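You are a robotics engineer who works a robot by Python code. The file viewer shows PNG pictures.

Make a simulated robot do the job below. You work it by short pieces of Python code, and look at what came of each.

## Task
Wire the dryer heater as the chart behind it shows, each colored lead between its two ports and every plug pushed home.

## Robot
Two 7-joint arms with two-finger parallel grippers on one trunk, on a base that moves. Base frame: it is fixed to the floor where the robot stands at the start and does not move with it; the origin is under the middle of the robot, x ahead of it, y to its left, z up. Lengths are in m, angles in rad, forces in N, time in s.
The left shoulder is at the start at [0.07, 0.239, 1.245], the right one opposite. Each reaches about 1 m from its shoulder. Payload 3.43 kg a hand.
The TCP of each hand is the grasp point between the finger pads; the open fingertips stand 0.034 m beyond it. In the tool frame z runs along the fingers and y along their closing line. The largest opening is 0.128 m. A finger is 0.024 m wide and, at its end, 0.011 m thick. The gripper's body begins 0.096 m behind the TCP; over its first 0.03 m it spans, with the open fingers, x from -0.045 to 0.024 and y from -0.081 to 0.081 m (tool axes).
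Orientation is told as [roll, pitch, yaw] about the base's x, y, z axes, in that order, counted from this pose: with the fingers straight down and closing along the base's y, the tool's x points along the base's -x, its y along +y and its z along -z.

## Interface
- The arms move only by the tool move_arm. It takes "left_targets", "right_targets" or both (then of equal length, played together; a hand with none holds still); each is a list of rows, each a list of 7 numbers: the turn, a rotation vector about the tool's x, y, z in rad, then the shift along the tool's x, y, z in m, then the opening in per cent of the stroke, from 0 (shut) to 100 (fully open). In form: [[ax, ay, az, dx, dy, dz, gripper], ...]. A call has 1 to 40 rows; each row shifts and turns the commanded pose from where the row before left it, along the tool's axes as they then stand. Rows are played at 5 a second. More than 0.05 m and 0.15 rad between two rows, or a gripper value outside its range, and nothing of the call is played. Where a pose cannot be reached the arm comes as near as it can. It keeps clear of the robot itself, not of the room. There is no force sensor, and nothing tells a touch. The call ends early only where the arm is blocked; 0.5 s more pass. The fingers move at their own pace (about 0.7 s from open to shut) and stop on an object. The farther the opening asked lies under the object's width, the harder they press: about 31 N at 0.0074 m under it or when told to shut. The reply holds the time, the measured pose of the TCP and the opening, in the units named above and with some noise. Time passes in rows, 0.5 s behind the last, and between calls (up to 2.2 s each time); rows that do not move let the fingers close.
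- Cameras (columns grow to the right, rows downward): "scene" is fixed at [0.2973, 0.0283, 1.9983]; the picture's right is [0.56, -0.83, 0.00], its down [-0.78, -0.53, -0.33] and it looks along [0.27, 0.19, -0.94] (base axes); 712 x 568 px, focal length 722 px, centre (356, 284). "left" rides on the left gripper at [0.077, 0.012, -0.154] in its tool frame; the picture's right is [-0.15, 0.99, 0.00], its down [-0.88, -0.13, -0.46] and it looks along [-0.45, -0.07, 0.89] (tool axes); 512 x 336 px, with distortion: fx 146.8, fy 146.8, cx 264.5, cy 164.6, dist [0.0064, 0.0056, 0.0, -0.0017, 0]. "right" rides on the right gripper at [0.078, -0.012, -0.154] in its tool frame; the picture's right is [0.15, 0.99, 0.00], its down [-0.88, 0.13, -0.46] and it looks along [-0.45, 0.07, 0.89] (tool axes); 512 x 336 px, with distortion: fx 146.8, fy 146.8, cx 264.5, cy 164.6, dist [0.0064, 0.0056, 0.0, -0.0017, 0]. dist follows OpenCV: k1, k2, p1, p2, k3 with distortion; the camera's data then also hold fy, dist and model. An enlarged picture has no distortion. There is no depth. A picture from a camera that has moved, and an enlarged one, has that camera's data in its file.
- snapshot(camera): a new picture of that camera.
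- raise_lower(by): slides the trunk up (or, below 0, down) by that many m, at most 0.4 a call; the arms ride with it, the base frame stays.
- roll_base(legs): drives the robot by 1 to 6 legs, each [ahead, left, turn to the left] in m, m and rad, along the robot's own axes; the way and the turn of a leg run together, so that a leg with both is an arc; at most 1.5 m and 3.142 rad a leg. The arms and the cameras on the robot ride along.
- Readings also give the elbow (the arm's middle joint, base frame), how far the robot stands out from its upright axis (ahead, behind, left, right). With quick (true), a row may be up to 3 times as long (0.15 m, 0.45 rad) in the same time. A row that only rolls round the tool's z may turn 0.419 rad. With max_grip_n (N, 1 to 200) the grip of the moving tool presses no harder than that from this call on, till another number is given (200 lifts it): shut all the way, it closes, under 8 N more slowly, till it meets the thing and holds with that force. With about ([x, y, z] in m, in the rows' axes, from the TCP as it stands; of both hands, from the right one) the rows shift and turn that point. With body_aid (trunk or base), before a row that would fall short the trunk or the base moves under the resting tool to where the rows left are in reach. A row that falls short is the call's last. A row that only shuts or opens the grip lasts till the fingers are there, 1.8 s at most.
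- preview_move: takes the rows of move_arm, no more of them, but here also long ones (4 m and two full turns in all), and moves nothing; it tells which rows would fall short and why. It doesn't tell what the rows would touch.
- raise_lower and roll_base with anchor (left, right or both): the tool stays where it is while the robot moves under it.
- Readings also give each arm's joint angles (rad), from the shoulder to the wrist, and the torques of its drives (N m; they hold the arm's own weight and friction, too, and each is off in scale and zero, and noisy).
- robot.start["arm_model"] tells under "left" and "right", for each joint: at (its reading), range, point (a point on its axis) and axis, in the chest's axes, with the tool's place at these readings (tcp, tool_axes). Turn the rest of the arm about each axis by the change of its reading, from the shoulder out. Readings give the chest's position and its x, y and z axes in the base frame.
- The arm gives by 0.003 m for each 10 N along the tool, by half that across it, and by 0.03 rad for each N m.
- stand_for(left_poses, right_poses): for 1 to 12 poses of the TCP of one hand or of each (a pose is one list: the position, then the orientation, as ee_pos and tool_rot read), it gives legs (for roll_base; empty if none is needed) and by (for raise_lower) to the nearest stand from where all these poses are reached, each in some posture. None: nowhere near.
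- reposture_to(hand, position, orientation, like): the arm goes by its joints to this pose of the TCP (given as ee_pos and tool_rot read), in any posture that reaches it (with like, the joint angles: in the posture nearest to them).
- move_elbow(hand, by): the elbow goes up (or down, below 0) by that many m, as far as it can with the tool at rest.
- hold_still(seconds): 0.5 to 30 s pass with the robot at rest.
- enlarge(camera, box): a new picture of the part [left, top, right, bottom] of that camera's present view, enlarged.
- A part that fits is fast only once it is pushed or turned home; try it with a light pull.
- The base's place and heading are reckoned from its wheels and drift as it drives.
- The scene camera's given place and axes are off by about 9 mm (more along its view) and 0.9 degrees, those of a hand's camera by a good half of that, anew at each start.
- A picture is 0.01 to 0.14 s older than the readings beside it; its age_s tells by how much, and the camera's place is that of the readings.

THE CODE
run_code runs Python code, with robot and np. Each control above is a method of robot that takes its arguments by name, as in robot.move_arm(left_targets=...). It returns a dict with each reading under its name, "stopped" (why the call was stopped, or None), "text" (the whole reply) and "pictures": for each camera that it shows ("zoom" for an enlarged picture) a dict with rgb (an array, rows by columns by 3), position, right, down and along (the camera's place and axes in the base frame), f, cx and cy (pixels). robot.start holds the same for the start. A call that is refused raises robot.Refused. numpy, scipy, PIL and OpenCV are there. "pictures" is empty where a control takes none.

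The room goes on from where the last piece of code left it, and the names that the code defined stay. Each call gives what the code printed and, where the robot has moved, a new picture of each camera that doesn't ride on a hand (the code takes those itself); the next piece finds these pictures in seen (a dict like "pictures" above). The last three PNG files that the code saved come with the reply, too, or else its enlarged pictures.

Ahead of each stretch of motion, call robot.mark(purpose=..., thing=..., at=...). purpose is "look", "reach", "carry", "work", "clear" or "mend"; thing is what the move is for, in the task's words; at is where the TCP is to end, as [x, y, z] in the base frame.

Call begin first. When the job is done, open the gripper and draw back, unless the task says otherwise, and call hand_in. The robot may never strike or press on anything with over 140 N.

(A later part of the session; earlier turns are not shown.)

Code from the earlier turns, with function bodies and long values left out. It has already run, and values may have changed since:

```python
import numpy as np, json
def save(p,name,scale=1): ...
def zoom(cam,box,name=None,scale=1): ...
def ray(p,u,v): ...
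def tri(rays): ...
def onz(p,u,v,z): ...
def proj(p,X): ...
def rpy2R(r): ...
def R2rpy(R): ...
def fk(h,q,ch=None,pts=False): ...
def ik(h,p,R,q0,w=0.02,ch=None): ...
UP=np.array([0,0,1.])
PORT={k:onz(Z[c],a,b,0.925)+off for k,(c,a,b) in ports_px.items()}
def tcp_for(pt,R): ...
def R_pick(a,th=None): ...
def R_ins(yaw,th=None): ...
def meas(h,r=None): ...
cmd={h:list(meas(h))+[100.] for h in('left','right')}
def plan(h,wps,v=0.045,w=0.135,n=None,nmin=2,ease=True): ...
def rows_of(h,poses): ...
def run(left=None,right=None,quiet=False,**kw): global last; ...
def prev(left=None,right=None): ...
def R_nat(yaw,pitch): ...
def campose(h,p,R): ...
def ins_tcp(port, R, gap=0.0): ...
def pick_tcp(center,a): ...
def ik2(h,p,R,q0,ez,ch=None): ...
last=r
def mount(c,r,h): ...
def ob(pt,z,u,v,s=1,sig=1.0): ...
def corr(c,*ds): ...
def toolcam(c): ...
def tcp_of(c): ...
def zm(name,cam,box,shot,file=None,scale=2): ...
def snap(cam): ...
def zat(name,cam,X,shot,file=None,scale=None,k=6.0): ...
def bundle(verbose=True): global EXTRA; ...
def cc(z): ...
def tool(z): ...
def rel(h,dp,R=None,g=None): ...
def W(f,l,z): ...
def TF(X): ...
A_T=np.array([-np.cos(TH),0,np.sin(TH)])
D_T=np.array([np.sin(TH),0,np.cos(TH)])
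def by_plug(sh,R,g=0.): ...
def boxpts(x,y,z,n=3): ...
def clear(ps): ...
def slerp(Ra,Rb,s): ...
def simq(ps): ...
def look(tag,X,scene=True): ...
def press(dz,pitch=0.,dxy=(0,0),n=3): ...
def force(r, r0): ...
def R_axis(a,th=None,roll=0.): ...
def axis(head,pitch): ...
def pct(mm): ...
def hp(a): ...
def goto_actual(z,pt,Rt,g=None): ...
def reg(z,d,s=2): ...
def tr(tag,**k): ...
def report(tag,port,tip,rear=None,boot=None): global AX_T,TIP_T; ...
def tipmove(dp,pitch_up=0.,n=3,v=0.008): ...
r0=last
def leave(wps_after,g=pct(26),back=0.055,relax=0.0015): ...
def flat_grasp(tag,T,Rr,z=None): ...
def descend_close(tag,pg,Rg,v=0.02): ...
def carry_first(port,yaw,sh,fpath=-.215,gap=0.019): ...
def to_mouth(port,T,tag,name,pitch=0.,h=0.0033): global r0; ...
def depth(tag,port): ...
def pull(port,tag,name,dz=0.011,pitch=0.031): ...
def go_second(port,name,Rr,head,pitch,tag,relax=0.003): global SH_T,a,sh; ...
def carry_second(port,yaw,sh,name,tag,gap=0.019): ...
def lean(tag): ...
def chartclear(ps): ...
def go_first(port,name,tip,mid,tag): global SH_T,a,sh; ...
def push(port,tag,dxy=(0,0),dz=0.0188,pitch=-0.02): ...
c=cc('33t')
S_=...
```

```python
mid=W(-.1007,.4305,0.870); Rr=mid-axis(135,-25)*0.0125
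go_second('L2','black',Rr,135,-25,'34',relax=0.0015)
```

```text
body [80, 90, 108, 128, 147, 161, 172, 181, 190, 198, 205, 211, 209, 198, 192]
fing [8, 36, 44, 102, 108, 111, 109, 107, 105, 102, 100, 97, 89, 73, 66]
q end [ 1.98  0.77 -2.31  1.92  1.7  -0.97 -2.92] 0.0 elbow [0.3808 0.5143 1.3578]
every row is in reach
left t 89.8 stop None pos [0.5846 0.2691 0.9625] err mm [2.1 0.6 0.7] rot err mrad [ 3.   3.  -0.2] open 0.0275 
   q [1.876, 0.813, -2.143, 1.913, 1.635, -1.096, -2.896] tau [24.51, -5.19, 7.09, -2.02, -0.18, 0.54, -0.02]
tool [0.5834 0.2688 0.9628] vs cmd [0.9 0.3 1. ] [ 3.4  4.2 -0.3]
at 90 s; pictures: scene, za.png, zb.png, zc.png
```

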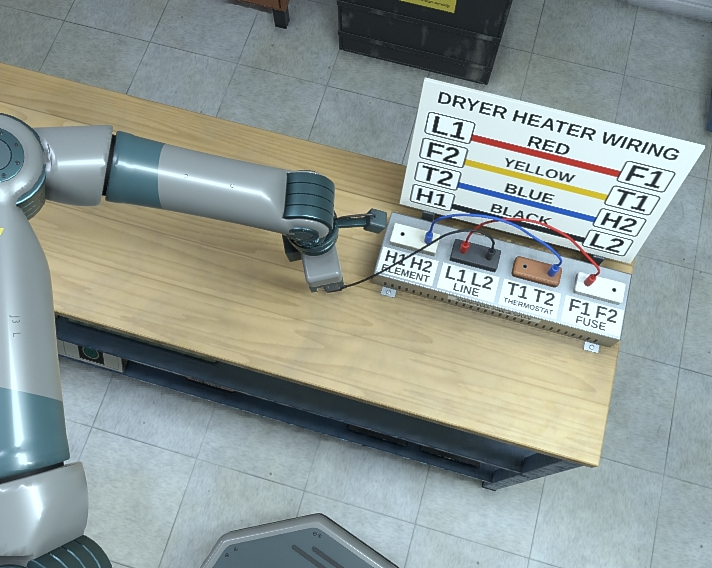

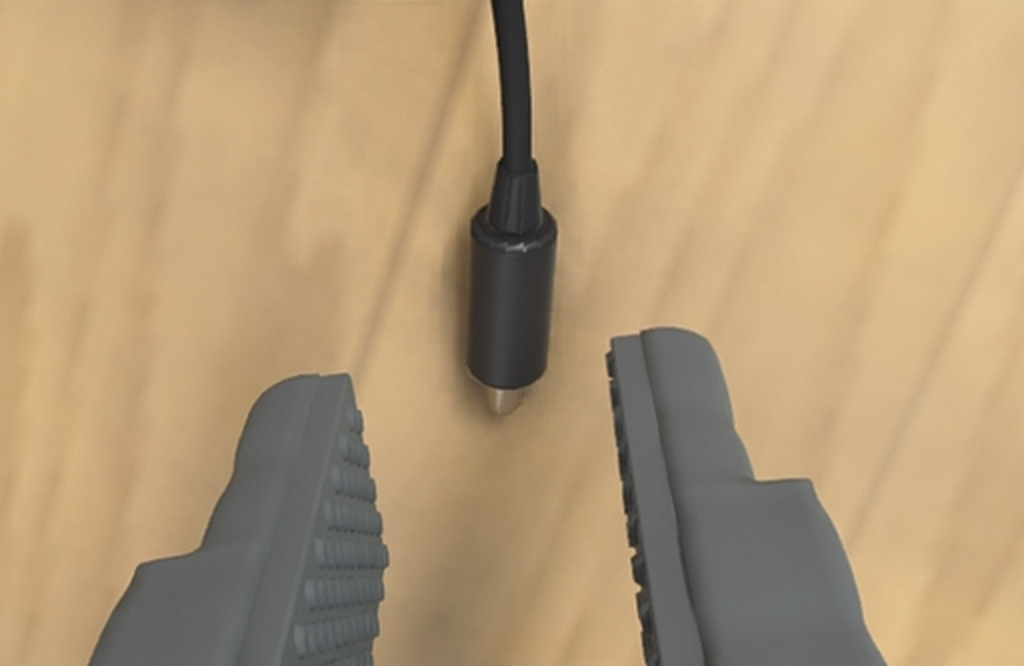

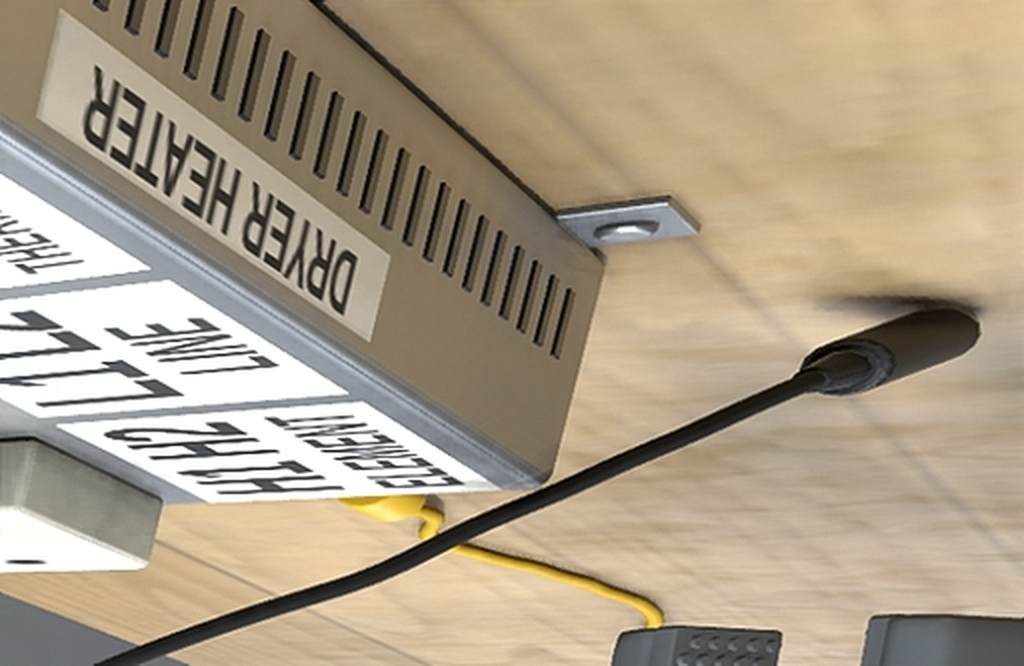

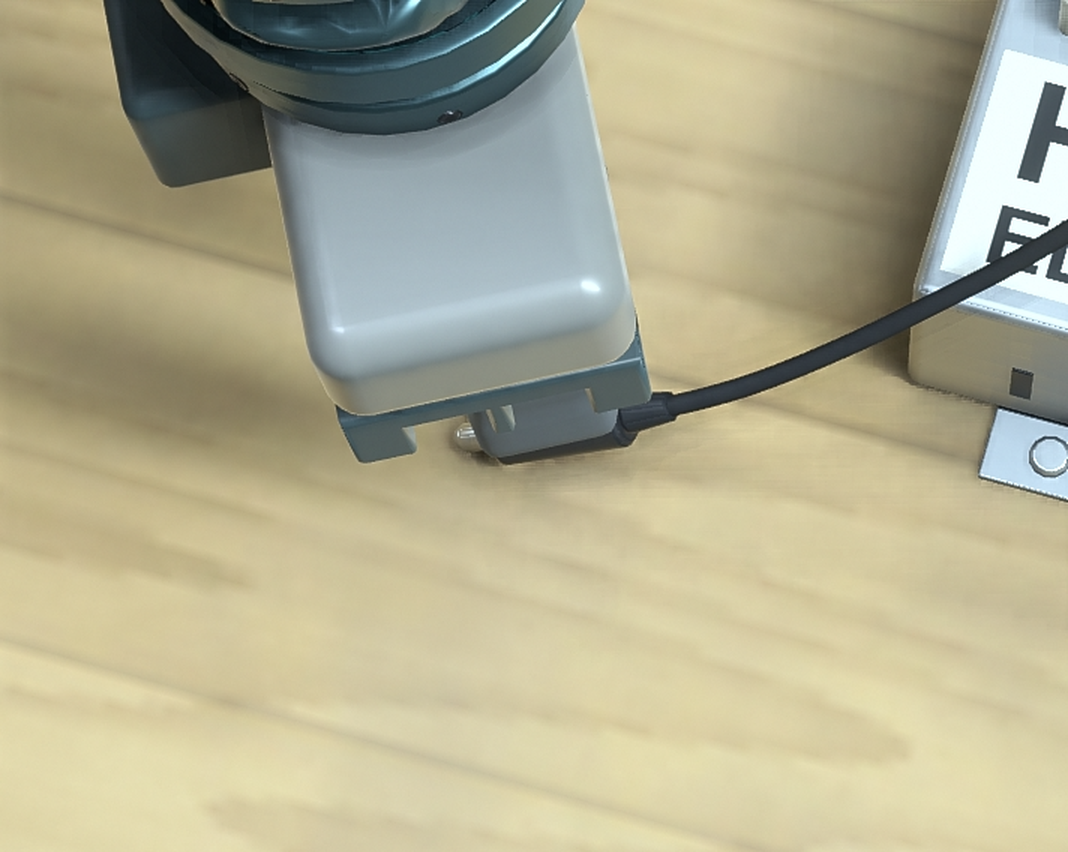

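```python
reg('34r',dict(sL=(625,231),Tfl=(150,270),Lfl=(348,394),H1=(26,561)))
Rr,e=tr('34',l=(514,226),r=(847,367)); B,e2=tr('34',l=(517,166),r=(810,378),s=(670,407)); T,e3=tr('34',l=(505,398),s=(470,436))
print(Rr,e,B,e2,T,e3)
for z in(0.861,0.862,0.863):
    T=onz(cc('34l'),505/2,398/2,z); print(z,T,hp(T-Rr),hp(T-B),np.linalg.norm(T-Rr),np.linalg.norm(T-B),proj(cc('34s'),T)*1.5)
```

```text
34r reg [-0.3 -0.   0.  -0.1 -0.3 -0.8] res [ 0.1 -0.3 -0.3  0.1  0.4 -0.2 -0.3  0.4]
[0.5935 0.2534 0.8758] [0.02 0.02] [0.5985 0.2461 0.8796] [0.09 0.26 0.19] [0.5776 0.2769 0.8631] [0.06 0.06]
0.861 [0.5773 0.2775 0.861 ] (np.float64(123.93801804372345), np.float64(-26.984872746963262)) (np.float64(124.08596350623368), np.float64(-26.116833189434512)) 0.03257343956730261 0.04219075604438564 [466.6116 439.1558]
0.862 [0.5774 0.2772 0.862 ] (np.float64(123.94243606993031), np.float64(-25.618519964749684)) (np.float64(124.09047826121633), np.float64(-25.05273151919275)) 0.03187117163021749 0.04149818354017336 [467.9434 437.476 ]
0.863 [0.5776 0.277  0.863 ] (np.float64(123.94694387120947), np.float64(-24.191450991012847)) (np.float64(124.09506297650353), np.float64(-23.952903307809365)) 0.03118783897248695 0.04082040765994255 [469.2774 435.7935]
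at 90 s; pictures: none, as the robot has not moved
```

```python
T=onz(cc('34l'),505/2,398/2,0.8622); a0=(T-Rr)/np.linalg.norm(T-Rr); cen=Rr+a0*0.011
a=axis(131,hp(a0)[1]); Rg=R_axis(a); sh=cen+a*0.0142
SH_T=A_T*0.027+D_T*0.029; pg=sh-Rg@SH_T
w=goto_actual('34l',pg,Rg); ps=plan('left',[(w[0]-Rg[:,2]*0.022,Rg,w[2]),w],v=.022); simq(ps)
t=robot.preview_move(left_targets=rows_of('left',ps))['text']; print(t)
if 'every row' in t:
    robot.mark(purpose='reach',thing='black lead, second plug',at=list(map(float,pg)))
    r=descend_close('34',pg,Rg,v=0.022)
    look('35',sh-a*.01,scene=False); print(tool('35l')[0]-pg)
```

```text
q end [ 1.75  0.78 -2.16  1.86  1.55 -1.   -2.95] 0.0 elbow [0.3928 0.5199 1.2918]
every row is in reach
delta [ 0.004  -0.0065 -0.0601]
body [185, 171, 153, 139, 132]
fing [59, 44, 27, 13, 6]
left t 91.7 stop None pos [0.588  0.263  0.9025] err mm [1.5 1.  0.8] rot err mrad [ 6.6  1.8 -1.1] open 0.0108 
   q [1.756, 0.784, -2.15, 1.869, 1.545, -1.018, -2.939] tau [25.74, -3.74, 7.04, -0.8, -0.16, 0.6, -0.07]
tool [0.5867 0.2614 0.9029] vs cmd [ 0.2 -0.6  1.2] [ 4.8  4.5 -3.3]
[-0.0007 -0.0008  0.0002]
at 92 s; pictures: scene, za.png, zb.png
```

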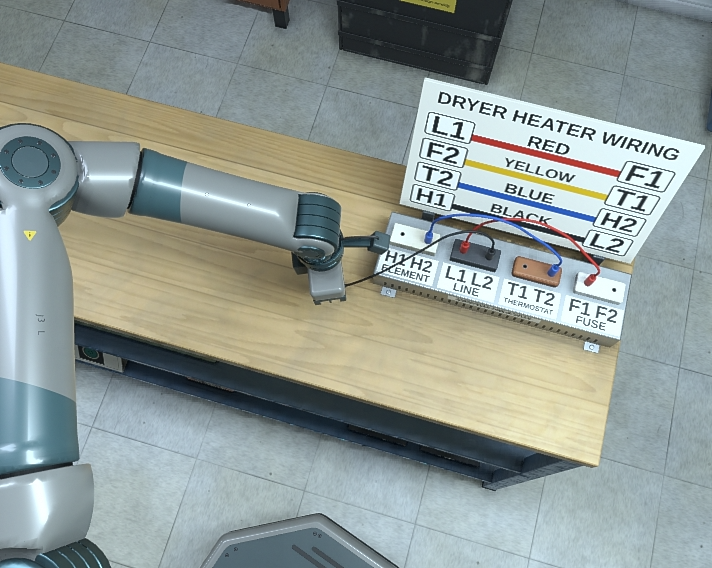

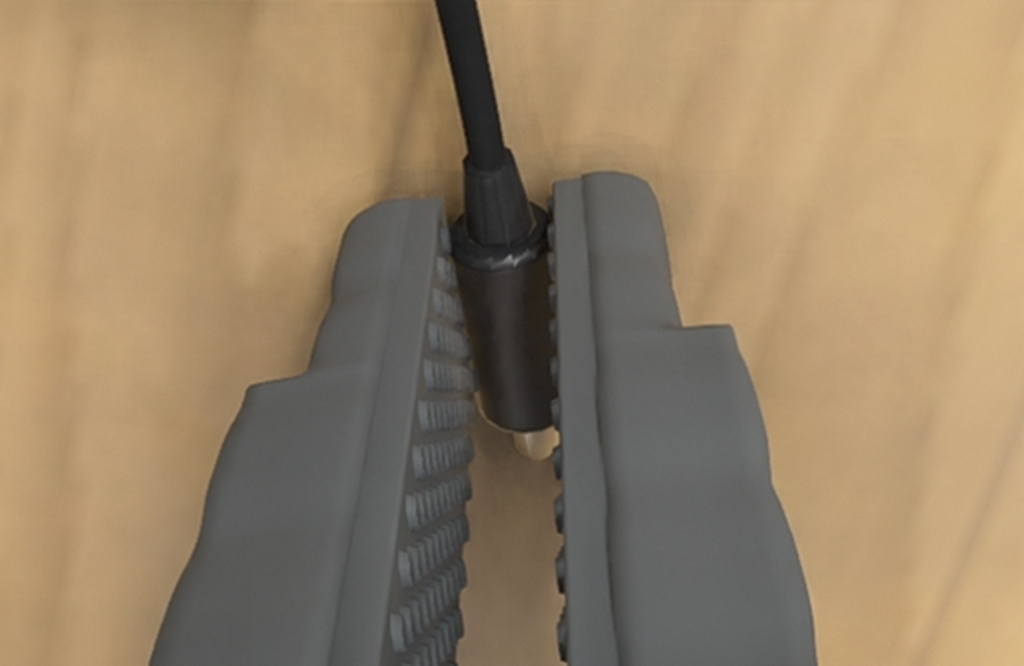

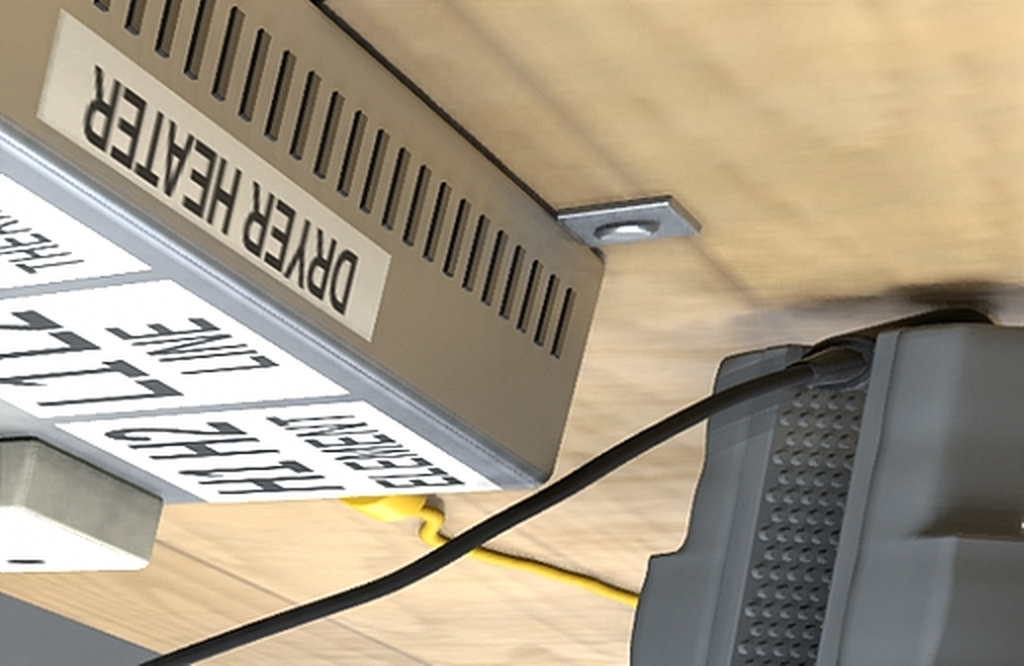

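```python
carry_second('H1',14,sh,'black','36')
```

```text
body [142, 159, 167, 172, 175, 174, 170, 163, 155, 146, 138, 131, 123, 107, 99]
fing [18, 40, 53, 66, 76, 84, 89, 91, 61, 48, 47, 50, 52, 26, 22]
q end [ 1.37  0.63 -1.91  2.09  0.02 -1.66 -1.2 ] 0.0 elbow [0.4263 0.4656 1.1691]
every row is in reach
left t 95.2 stop None pos [0.6813 0.2028 0.9736] err mm [ 0.5 -0.8 -0.1] rot err mrad [4.6 2.9 1.3] open 0.0107 
   q [1.422, 0.618, -1.963, 2.101, 0.047, -1.672, -1.169] tau [25.46, 0.6, 6.7, 1.53, -1.21, 0.0, -0.08]
tool [0.6812 0.2015 0.9733] vs cmd [ 0.5 -2.1 -0.4] [ 3.8  4.8 -2.8]
at 95 s; pictures: scene, za.png, zb.png, zc.png
```

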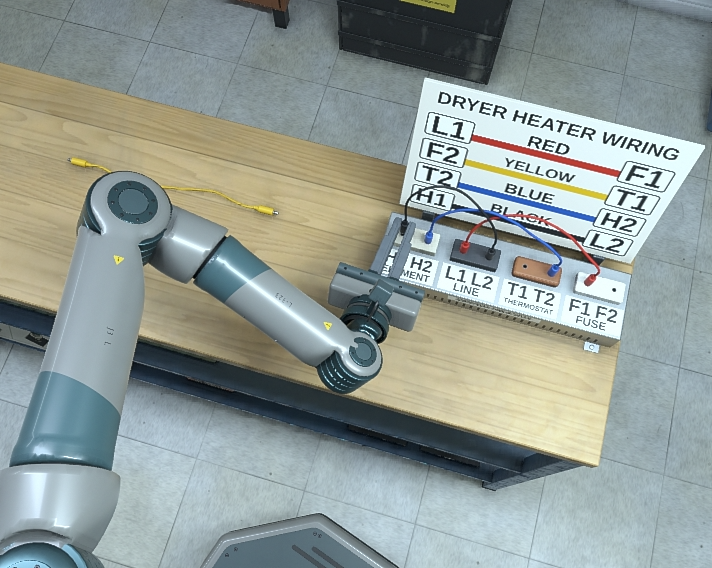

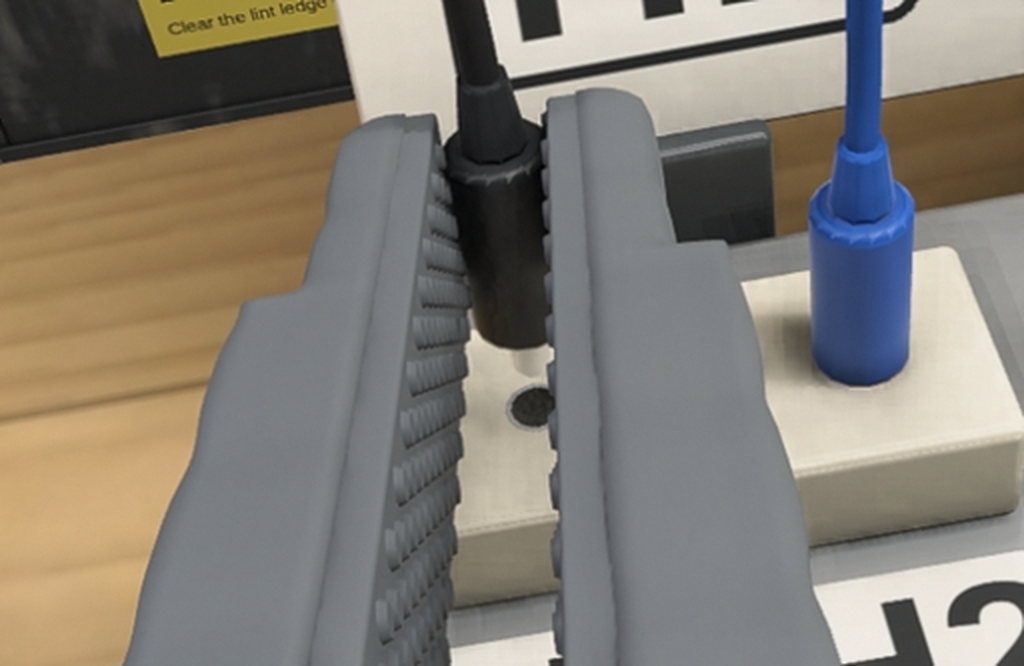

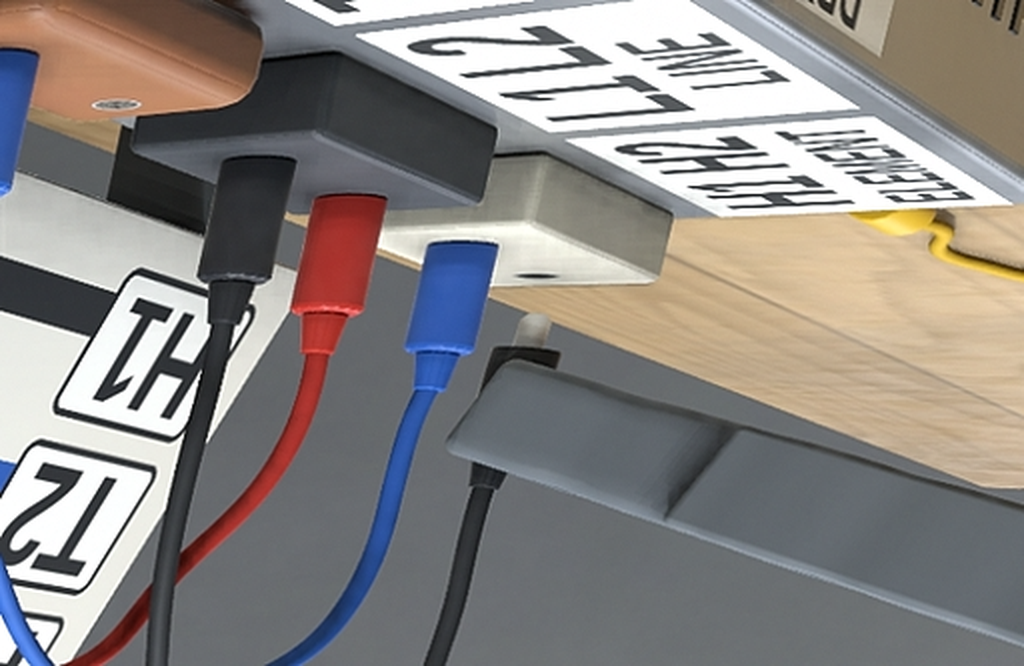

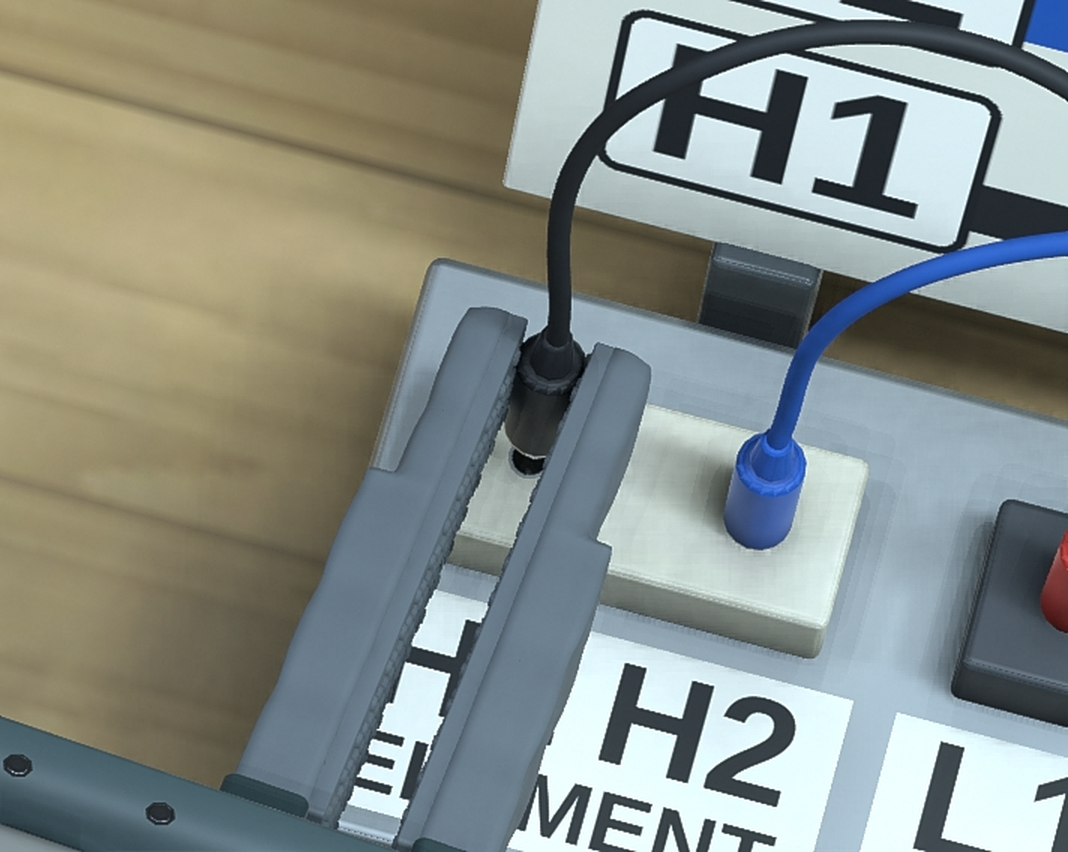

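```python
reg('36l',dict(H1=(535,407)))
reg('36r',dict(T1=(117,105),H1=(537,275),Hbr=(566,139),Lfl=(860,109)))
T=report('36','H1',dict(l=(531,359),r=(535,325)),dict(l=(494,152),s=(551,363)),dict(l=(482,76),r=(485,484)))
ln=lean('36')
if np.linalg.norm((T-PORT['H1'])[:2])<0.004 and abs(ln)<0.08: to_mouth('H1',T+[0.0002,0,0],'37','black',-0.6*ln)
```

```text
36l reg [-0.6  0.2 -0.  -0.5 -1.2  0.1] res [-0.1  0.1]
36r reg [-0.4 -0.2  0.  -0.3 -0.5 -0.9] res [-0.3 -0.   0.1  0.2 -0.1  0.4  0.2 -0.6]
tip-port mm [-2.  -1.6 12.3] [0.47 0.47] tool [-21.7  -0.1  37. ]
rear [-0.  -1.2 43.5] [0.15 0.15] len 31.2 tool [ 8.3 -0.2 28.1]
boot [ 0.8 -1.4 53.2] [0.23 0.23] len 41.0 tool [17.6  0.1 25.4]
axis in base [-0.0654 -0.0102 -0.9978] angle in tool 16.454041656603994
lean fwd -0.06589842729214886
move [ 1.7803  1.5977 -9.0271]
left t 96.2 stop None pos [0.6832 0.2031 0.9643] err mm [ 1.9 -1.8  0.7] rot err mrad [ 4.5 -0.7 -2.4] open 0.0107 
   q [1.396, 0.609, -1.986, 2.079, -0.023, -1.681, -1.15] tau [26.48, -1.28, 6.2, 1.49, -1.17, -0.13, -0.15]
tool [0.683  0.2038 0.9634] vs cmd [ 1.7 -1.1 -0.2] [ 3.2  0.9 -1.3]
tip vs port [1.6 0.2 3.7] axis [-0.0226 -0.0022 -0.9997]
at 96 s; pictures: scene, za.png, zb.png
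```

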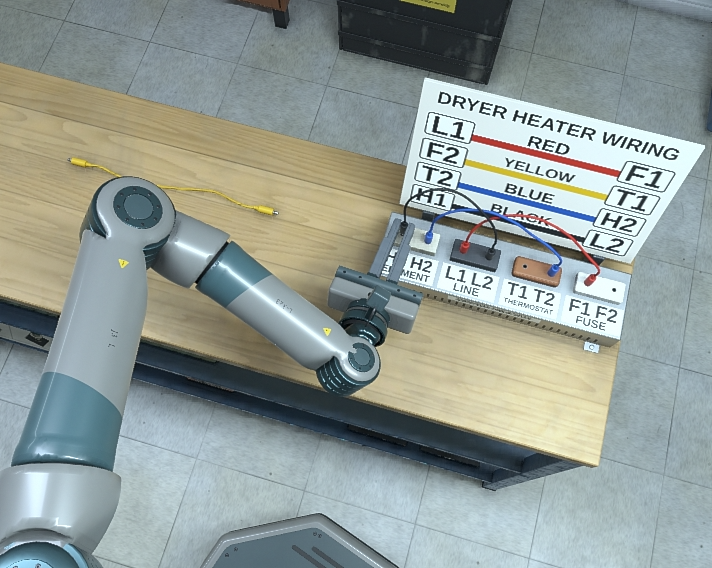

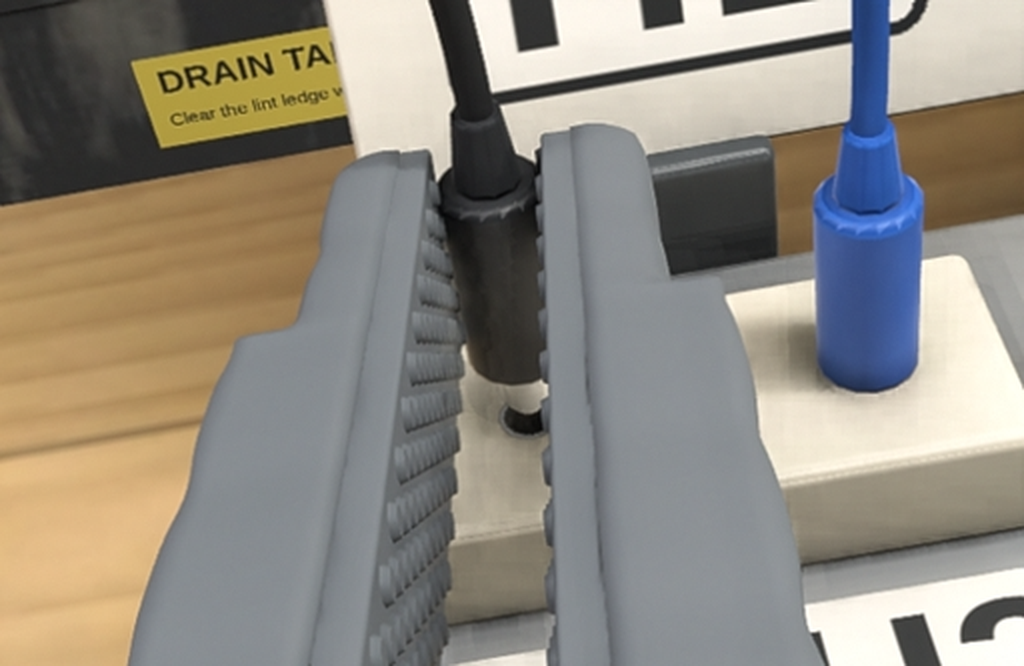

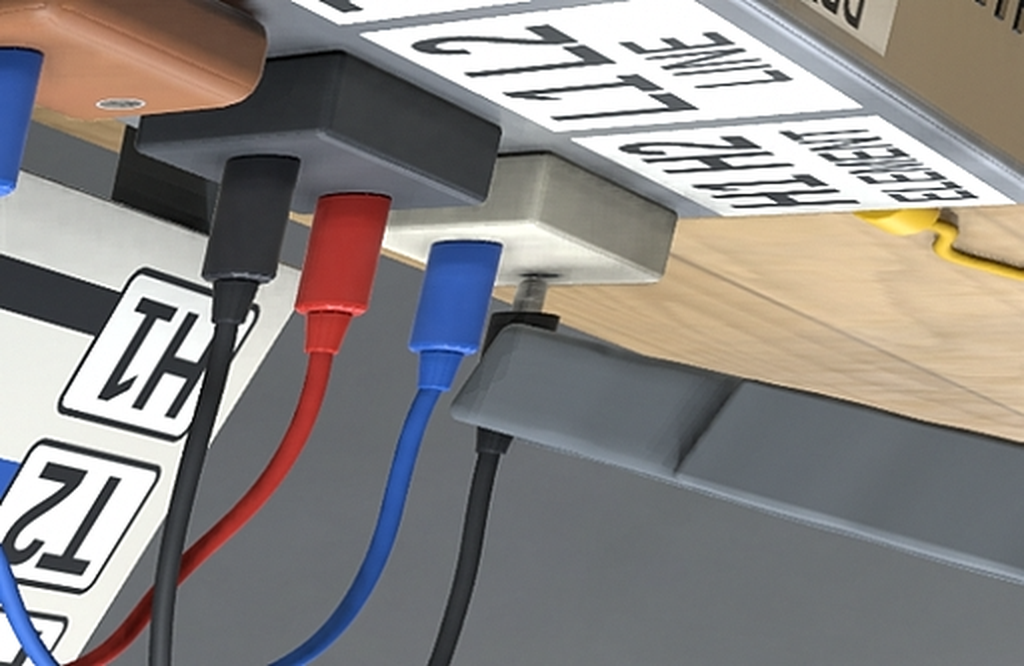

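```python
push('H1','38',(-0.001,-0.0001),0.0194,-0.010)
```

```text
left t 97.8 stop None pos [0.6807 0.2031 0.9535] err mm [ 0.1 -1.8  9. ] rot err mrad [  6.1 -21.9  -0.8] open 0.0107 
   q [1.37, 0.602, -1.993, 2.058, -0.056, -1.681, -1.134] tau [15.12, -0.89, 0.65, 1.41, 2.1, 1.72, -0.02]
force [  0.4806  -0.3592 -15.9932]
tool [0.6805 0.2026 0.953 ] vs cmd [-0.1 -2.2  8.5] [  5.7 -20.8  -0.1]
tip vs port [-0.6 -0.9 -6.3] axis [-0.0106 -0.0021 -0.9999]
at 98 s; pictures: scene, za.png, zb.png
```

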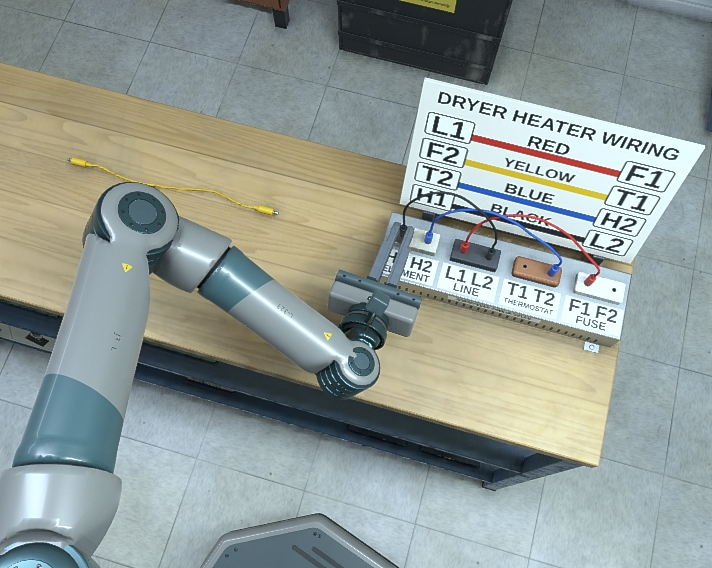

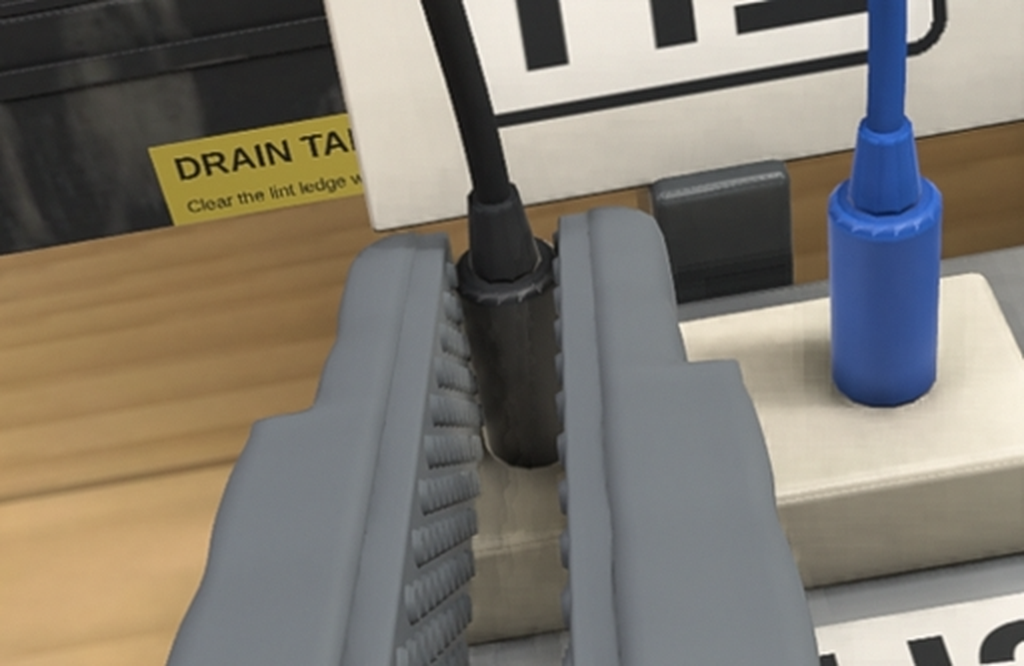

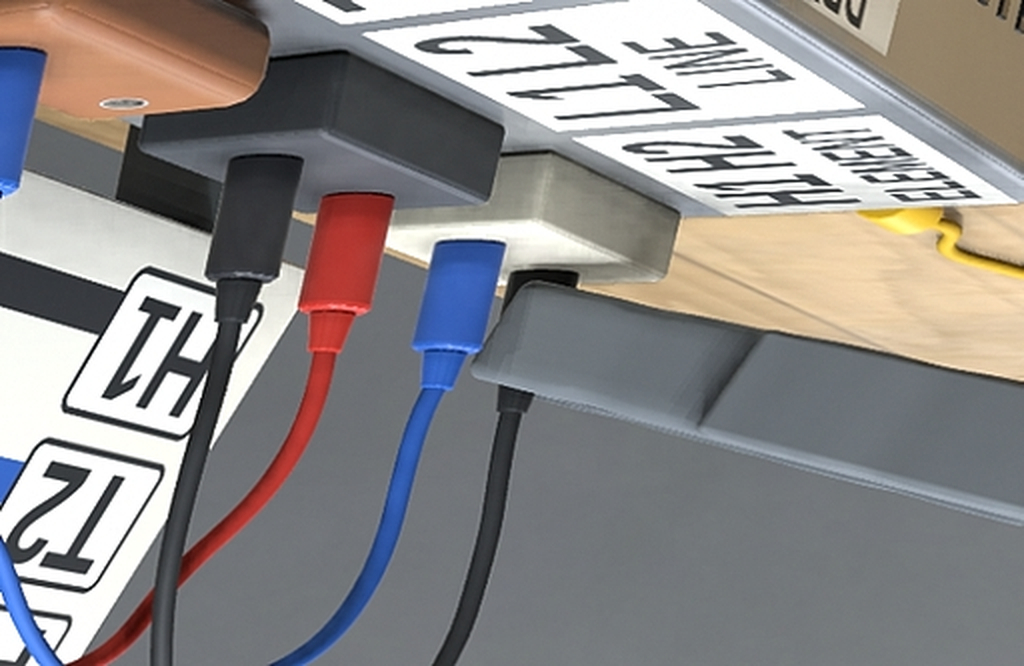

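```python
pull('H1','39','black',0.0110,0.029)
zm('39s','scene',[240,180,360,275],'S','zc.png',1)
print(onz(cc('39s'),218,198,0.8664),onz(cc('c'),218,198,0.8664))
```

```text
left t 98.6 stop None pos [0.6806 0.2031 0.9534] err mm [ 0.9 -1.5 -1.3] rot err mrad [ 1.8  5.9 -1.2] open 0.0107 
   q [1.372, 0.604, -1.995, 2.065, -0.061, -1.689, -1.138] tau [25.98, 1.07, 6.33, 2.45, -0.97, -0.71, -0.03]
force [-3.8354  2.043   1.5234]
tool [0.68   0.2036 0.9537] vs cmd [ 0.3 -1.  -1. ] [ 1.4  5.  -2.1]
tip vs port [-1.   0.1 -5.6] axis [-0.0082  0.0006 -1.    ]
[0.6458 0.4215 0.8664] [0.6458 0.4215 0.8664]
at 99 s; pictures: scene, za.png, zb.png, zc.png
```

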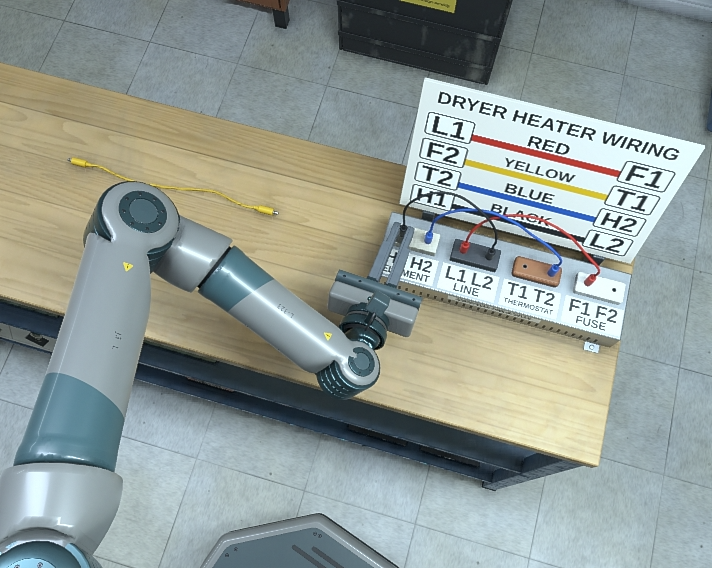

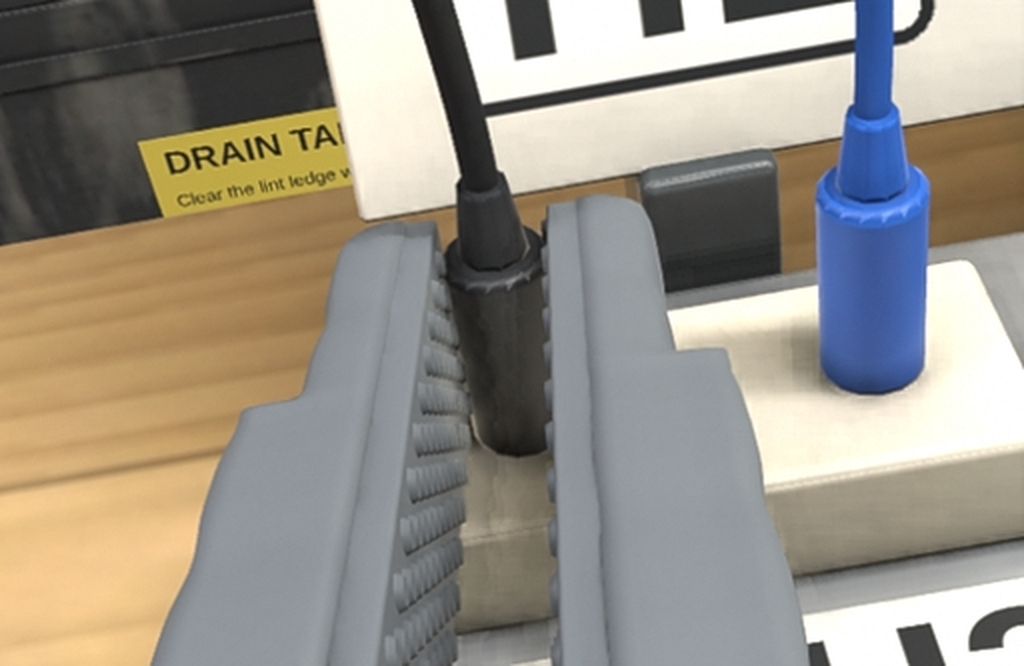

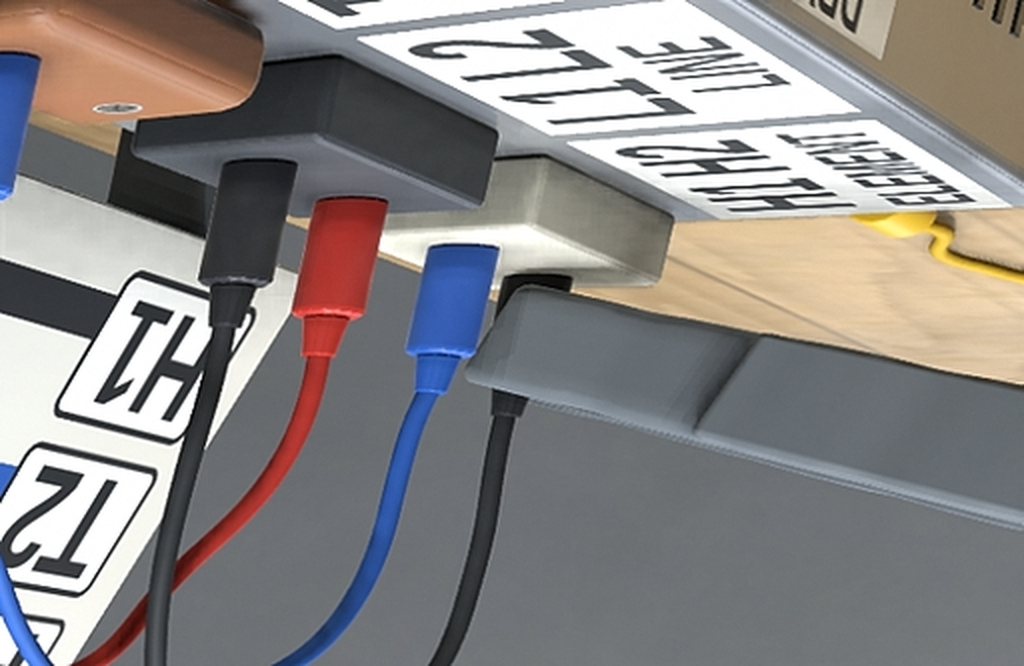

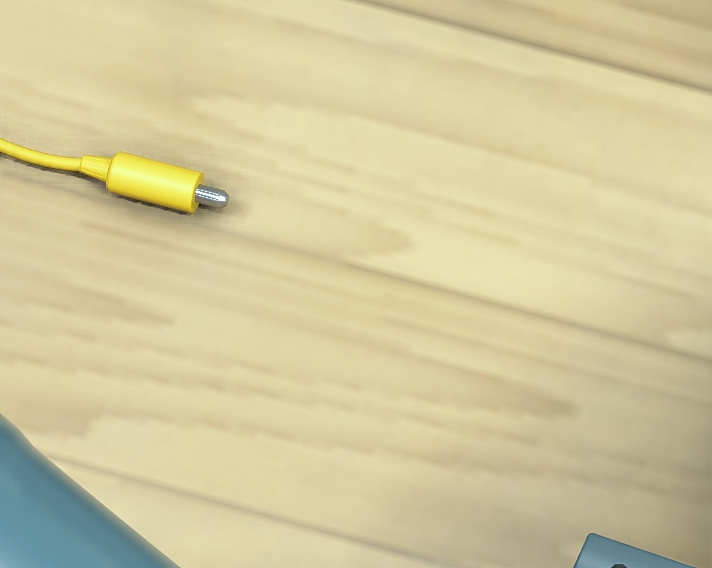

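```python
go_first('H1','yellow',np.array([0.6458,0.4215,0.8664]),W(-.075,.48,.985),'40')
```

```text
body [76, 85, 96, 106, 116, 126, 135, 142, 149, 156, 162, 168, 173, 177, 181, 178, 174, 170, 165, 163]
fing [7, 35, 37, 38, 43, 87, 86, 86, 85, 84, 83, 81, 78, 76, 72, 67, 61, 55, 49, 47]
chart [76, 111, 125, 129, 129, 130, 135, 142, 149, 156, 163, 170, 178, 178, 183, 193, 208, 219, 226, 230]
q end [ 1.2   1.13 -1.24  1.43  1.71 -1.35 -1.02] 0.0 elbow [0.2741 0.6095 1.1812]
every row is in reach
left t 104.0 stop None pos [0.6318 0.4699 0.9454] err mm [1.3 0.5 1.5] rot err mrad [ 2.5 -1.2 -4.4] open 0.029 
   q [1.176, 1.126, -1.203, 1.449, 1.693, -1.363, -1.005] tau [21.91, 7.14, 7.4, 1.29, 0.05, 0.77, -0.09]
at 104 s; pictures: scene, za.png, zc.png
```

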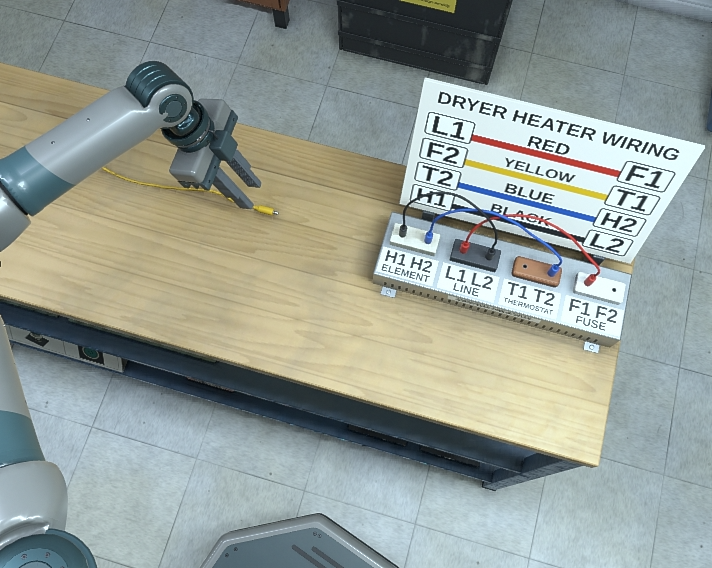

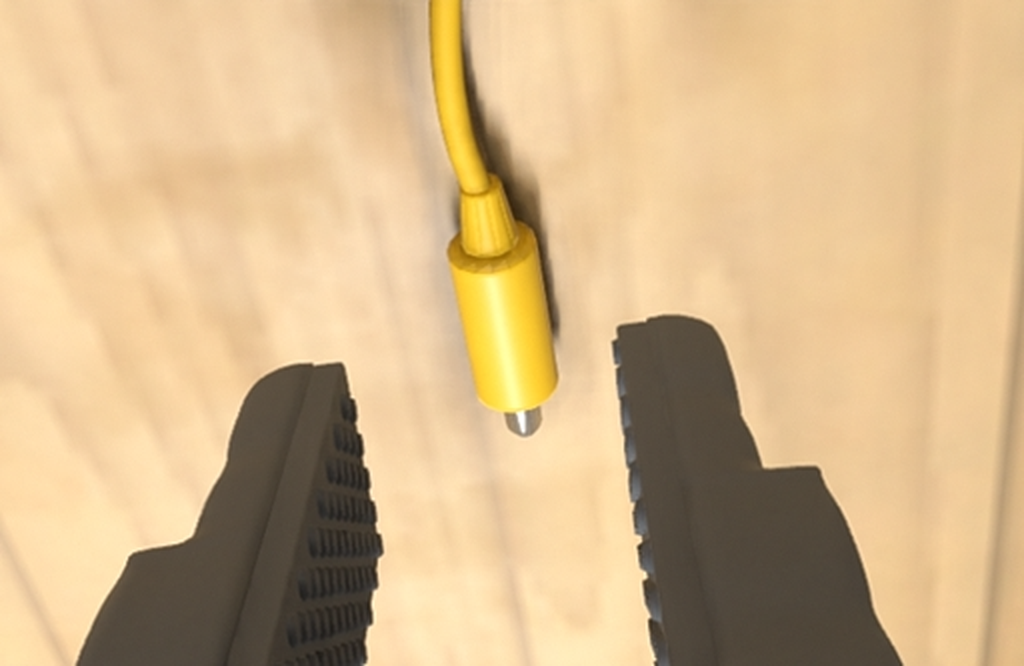

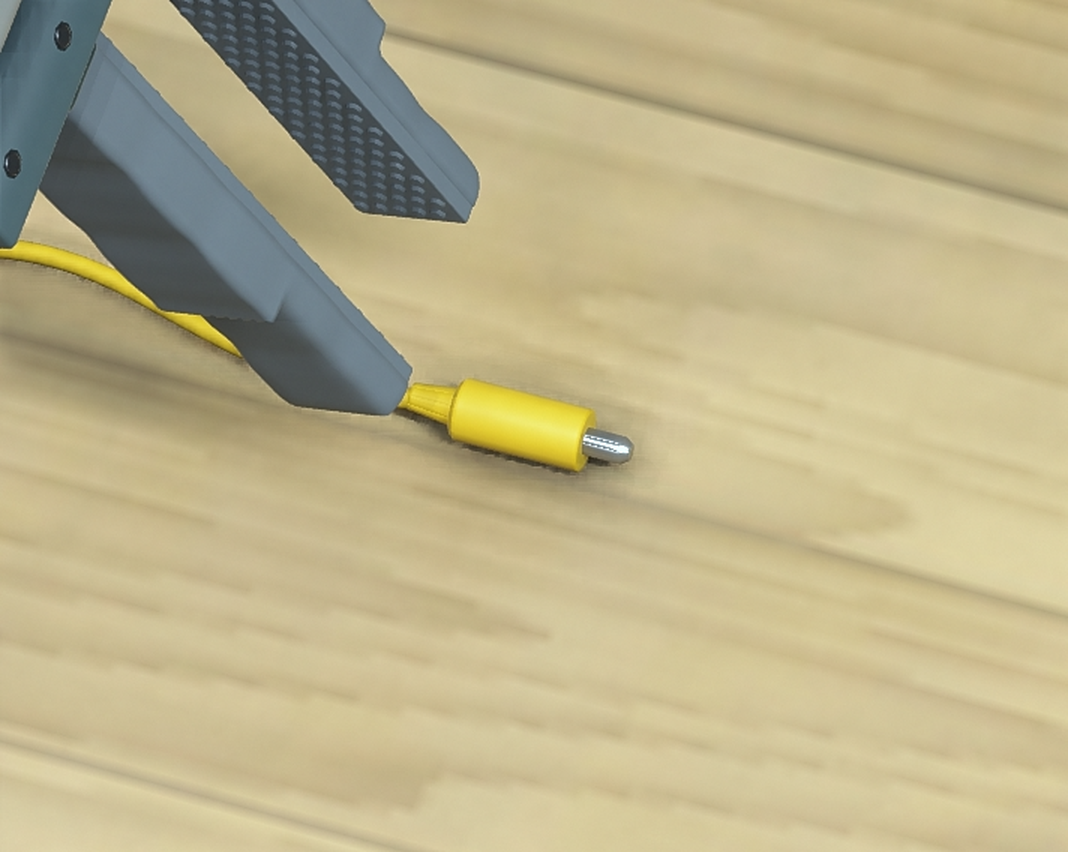

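```python
T,e=tr('40',l=(523,419),s=(618,448)); Rr,e2=tr('40',l=(491,247),s=(460,409)); print(T,e,Rr,e2,hp(T-Rr),np.linalg.norm(T-Rr))
zc=(T[2]+Rr[2])/2
sh,Rg,pg=flat_grasp('40',T,Rr,max(zc,0.8665))
if abs(zc-0.8663)<0.002:
    robot.mark(purpose='reach',thing='yellow lead, first plug',at=list(map(float,pg)))
    r=descend_close('40',pg,Rg)
    zat('41l','left',sh,'L41','za.png'); zat('41s','scene',sh,'S','zc.png'); print(tool('41l')[0]-pg)
```

```text
[0.6455 0.4214 0.8665] [0.56 0.56] [0.6355 0.4513 0.8664] [0.37 0.37] (np.float64(-71.65446217709845), np.float64(0.06480395129549024)) 0.03155714626683698
delta [ 0.0059 -0.0164 -0.0475]
body [157, 146, 132, 121, 115]
fing [41, 30, 16, 5, -1]
left t 106.0 stop None pos [0.6373 0.4546 0.8986] err mm [0.9 1.6 2.3] rot err mrad [2.4 5.7 0.9] open 0.0106 
   q [1.136, 1.084, -1.253, 1.424, 1.672, -1.272, -0.988] tau [23.06, 7.07, 7.97, 0.83, 0.15, 0.66, -0.03]
[0.0029 0.0001 0.0012]
at 106 s; pictures: scene, za.png, zc.png
```

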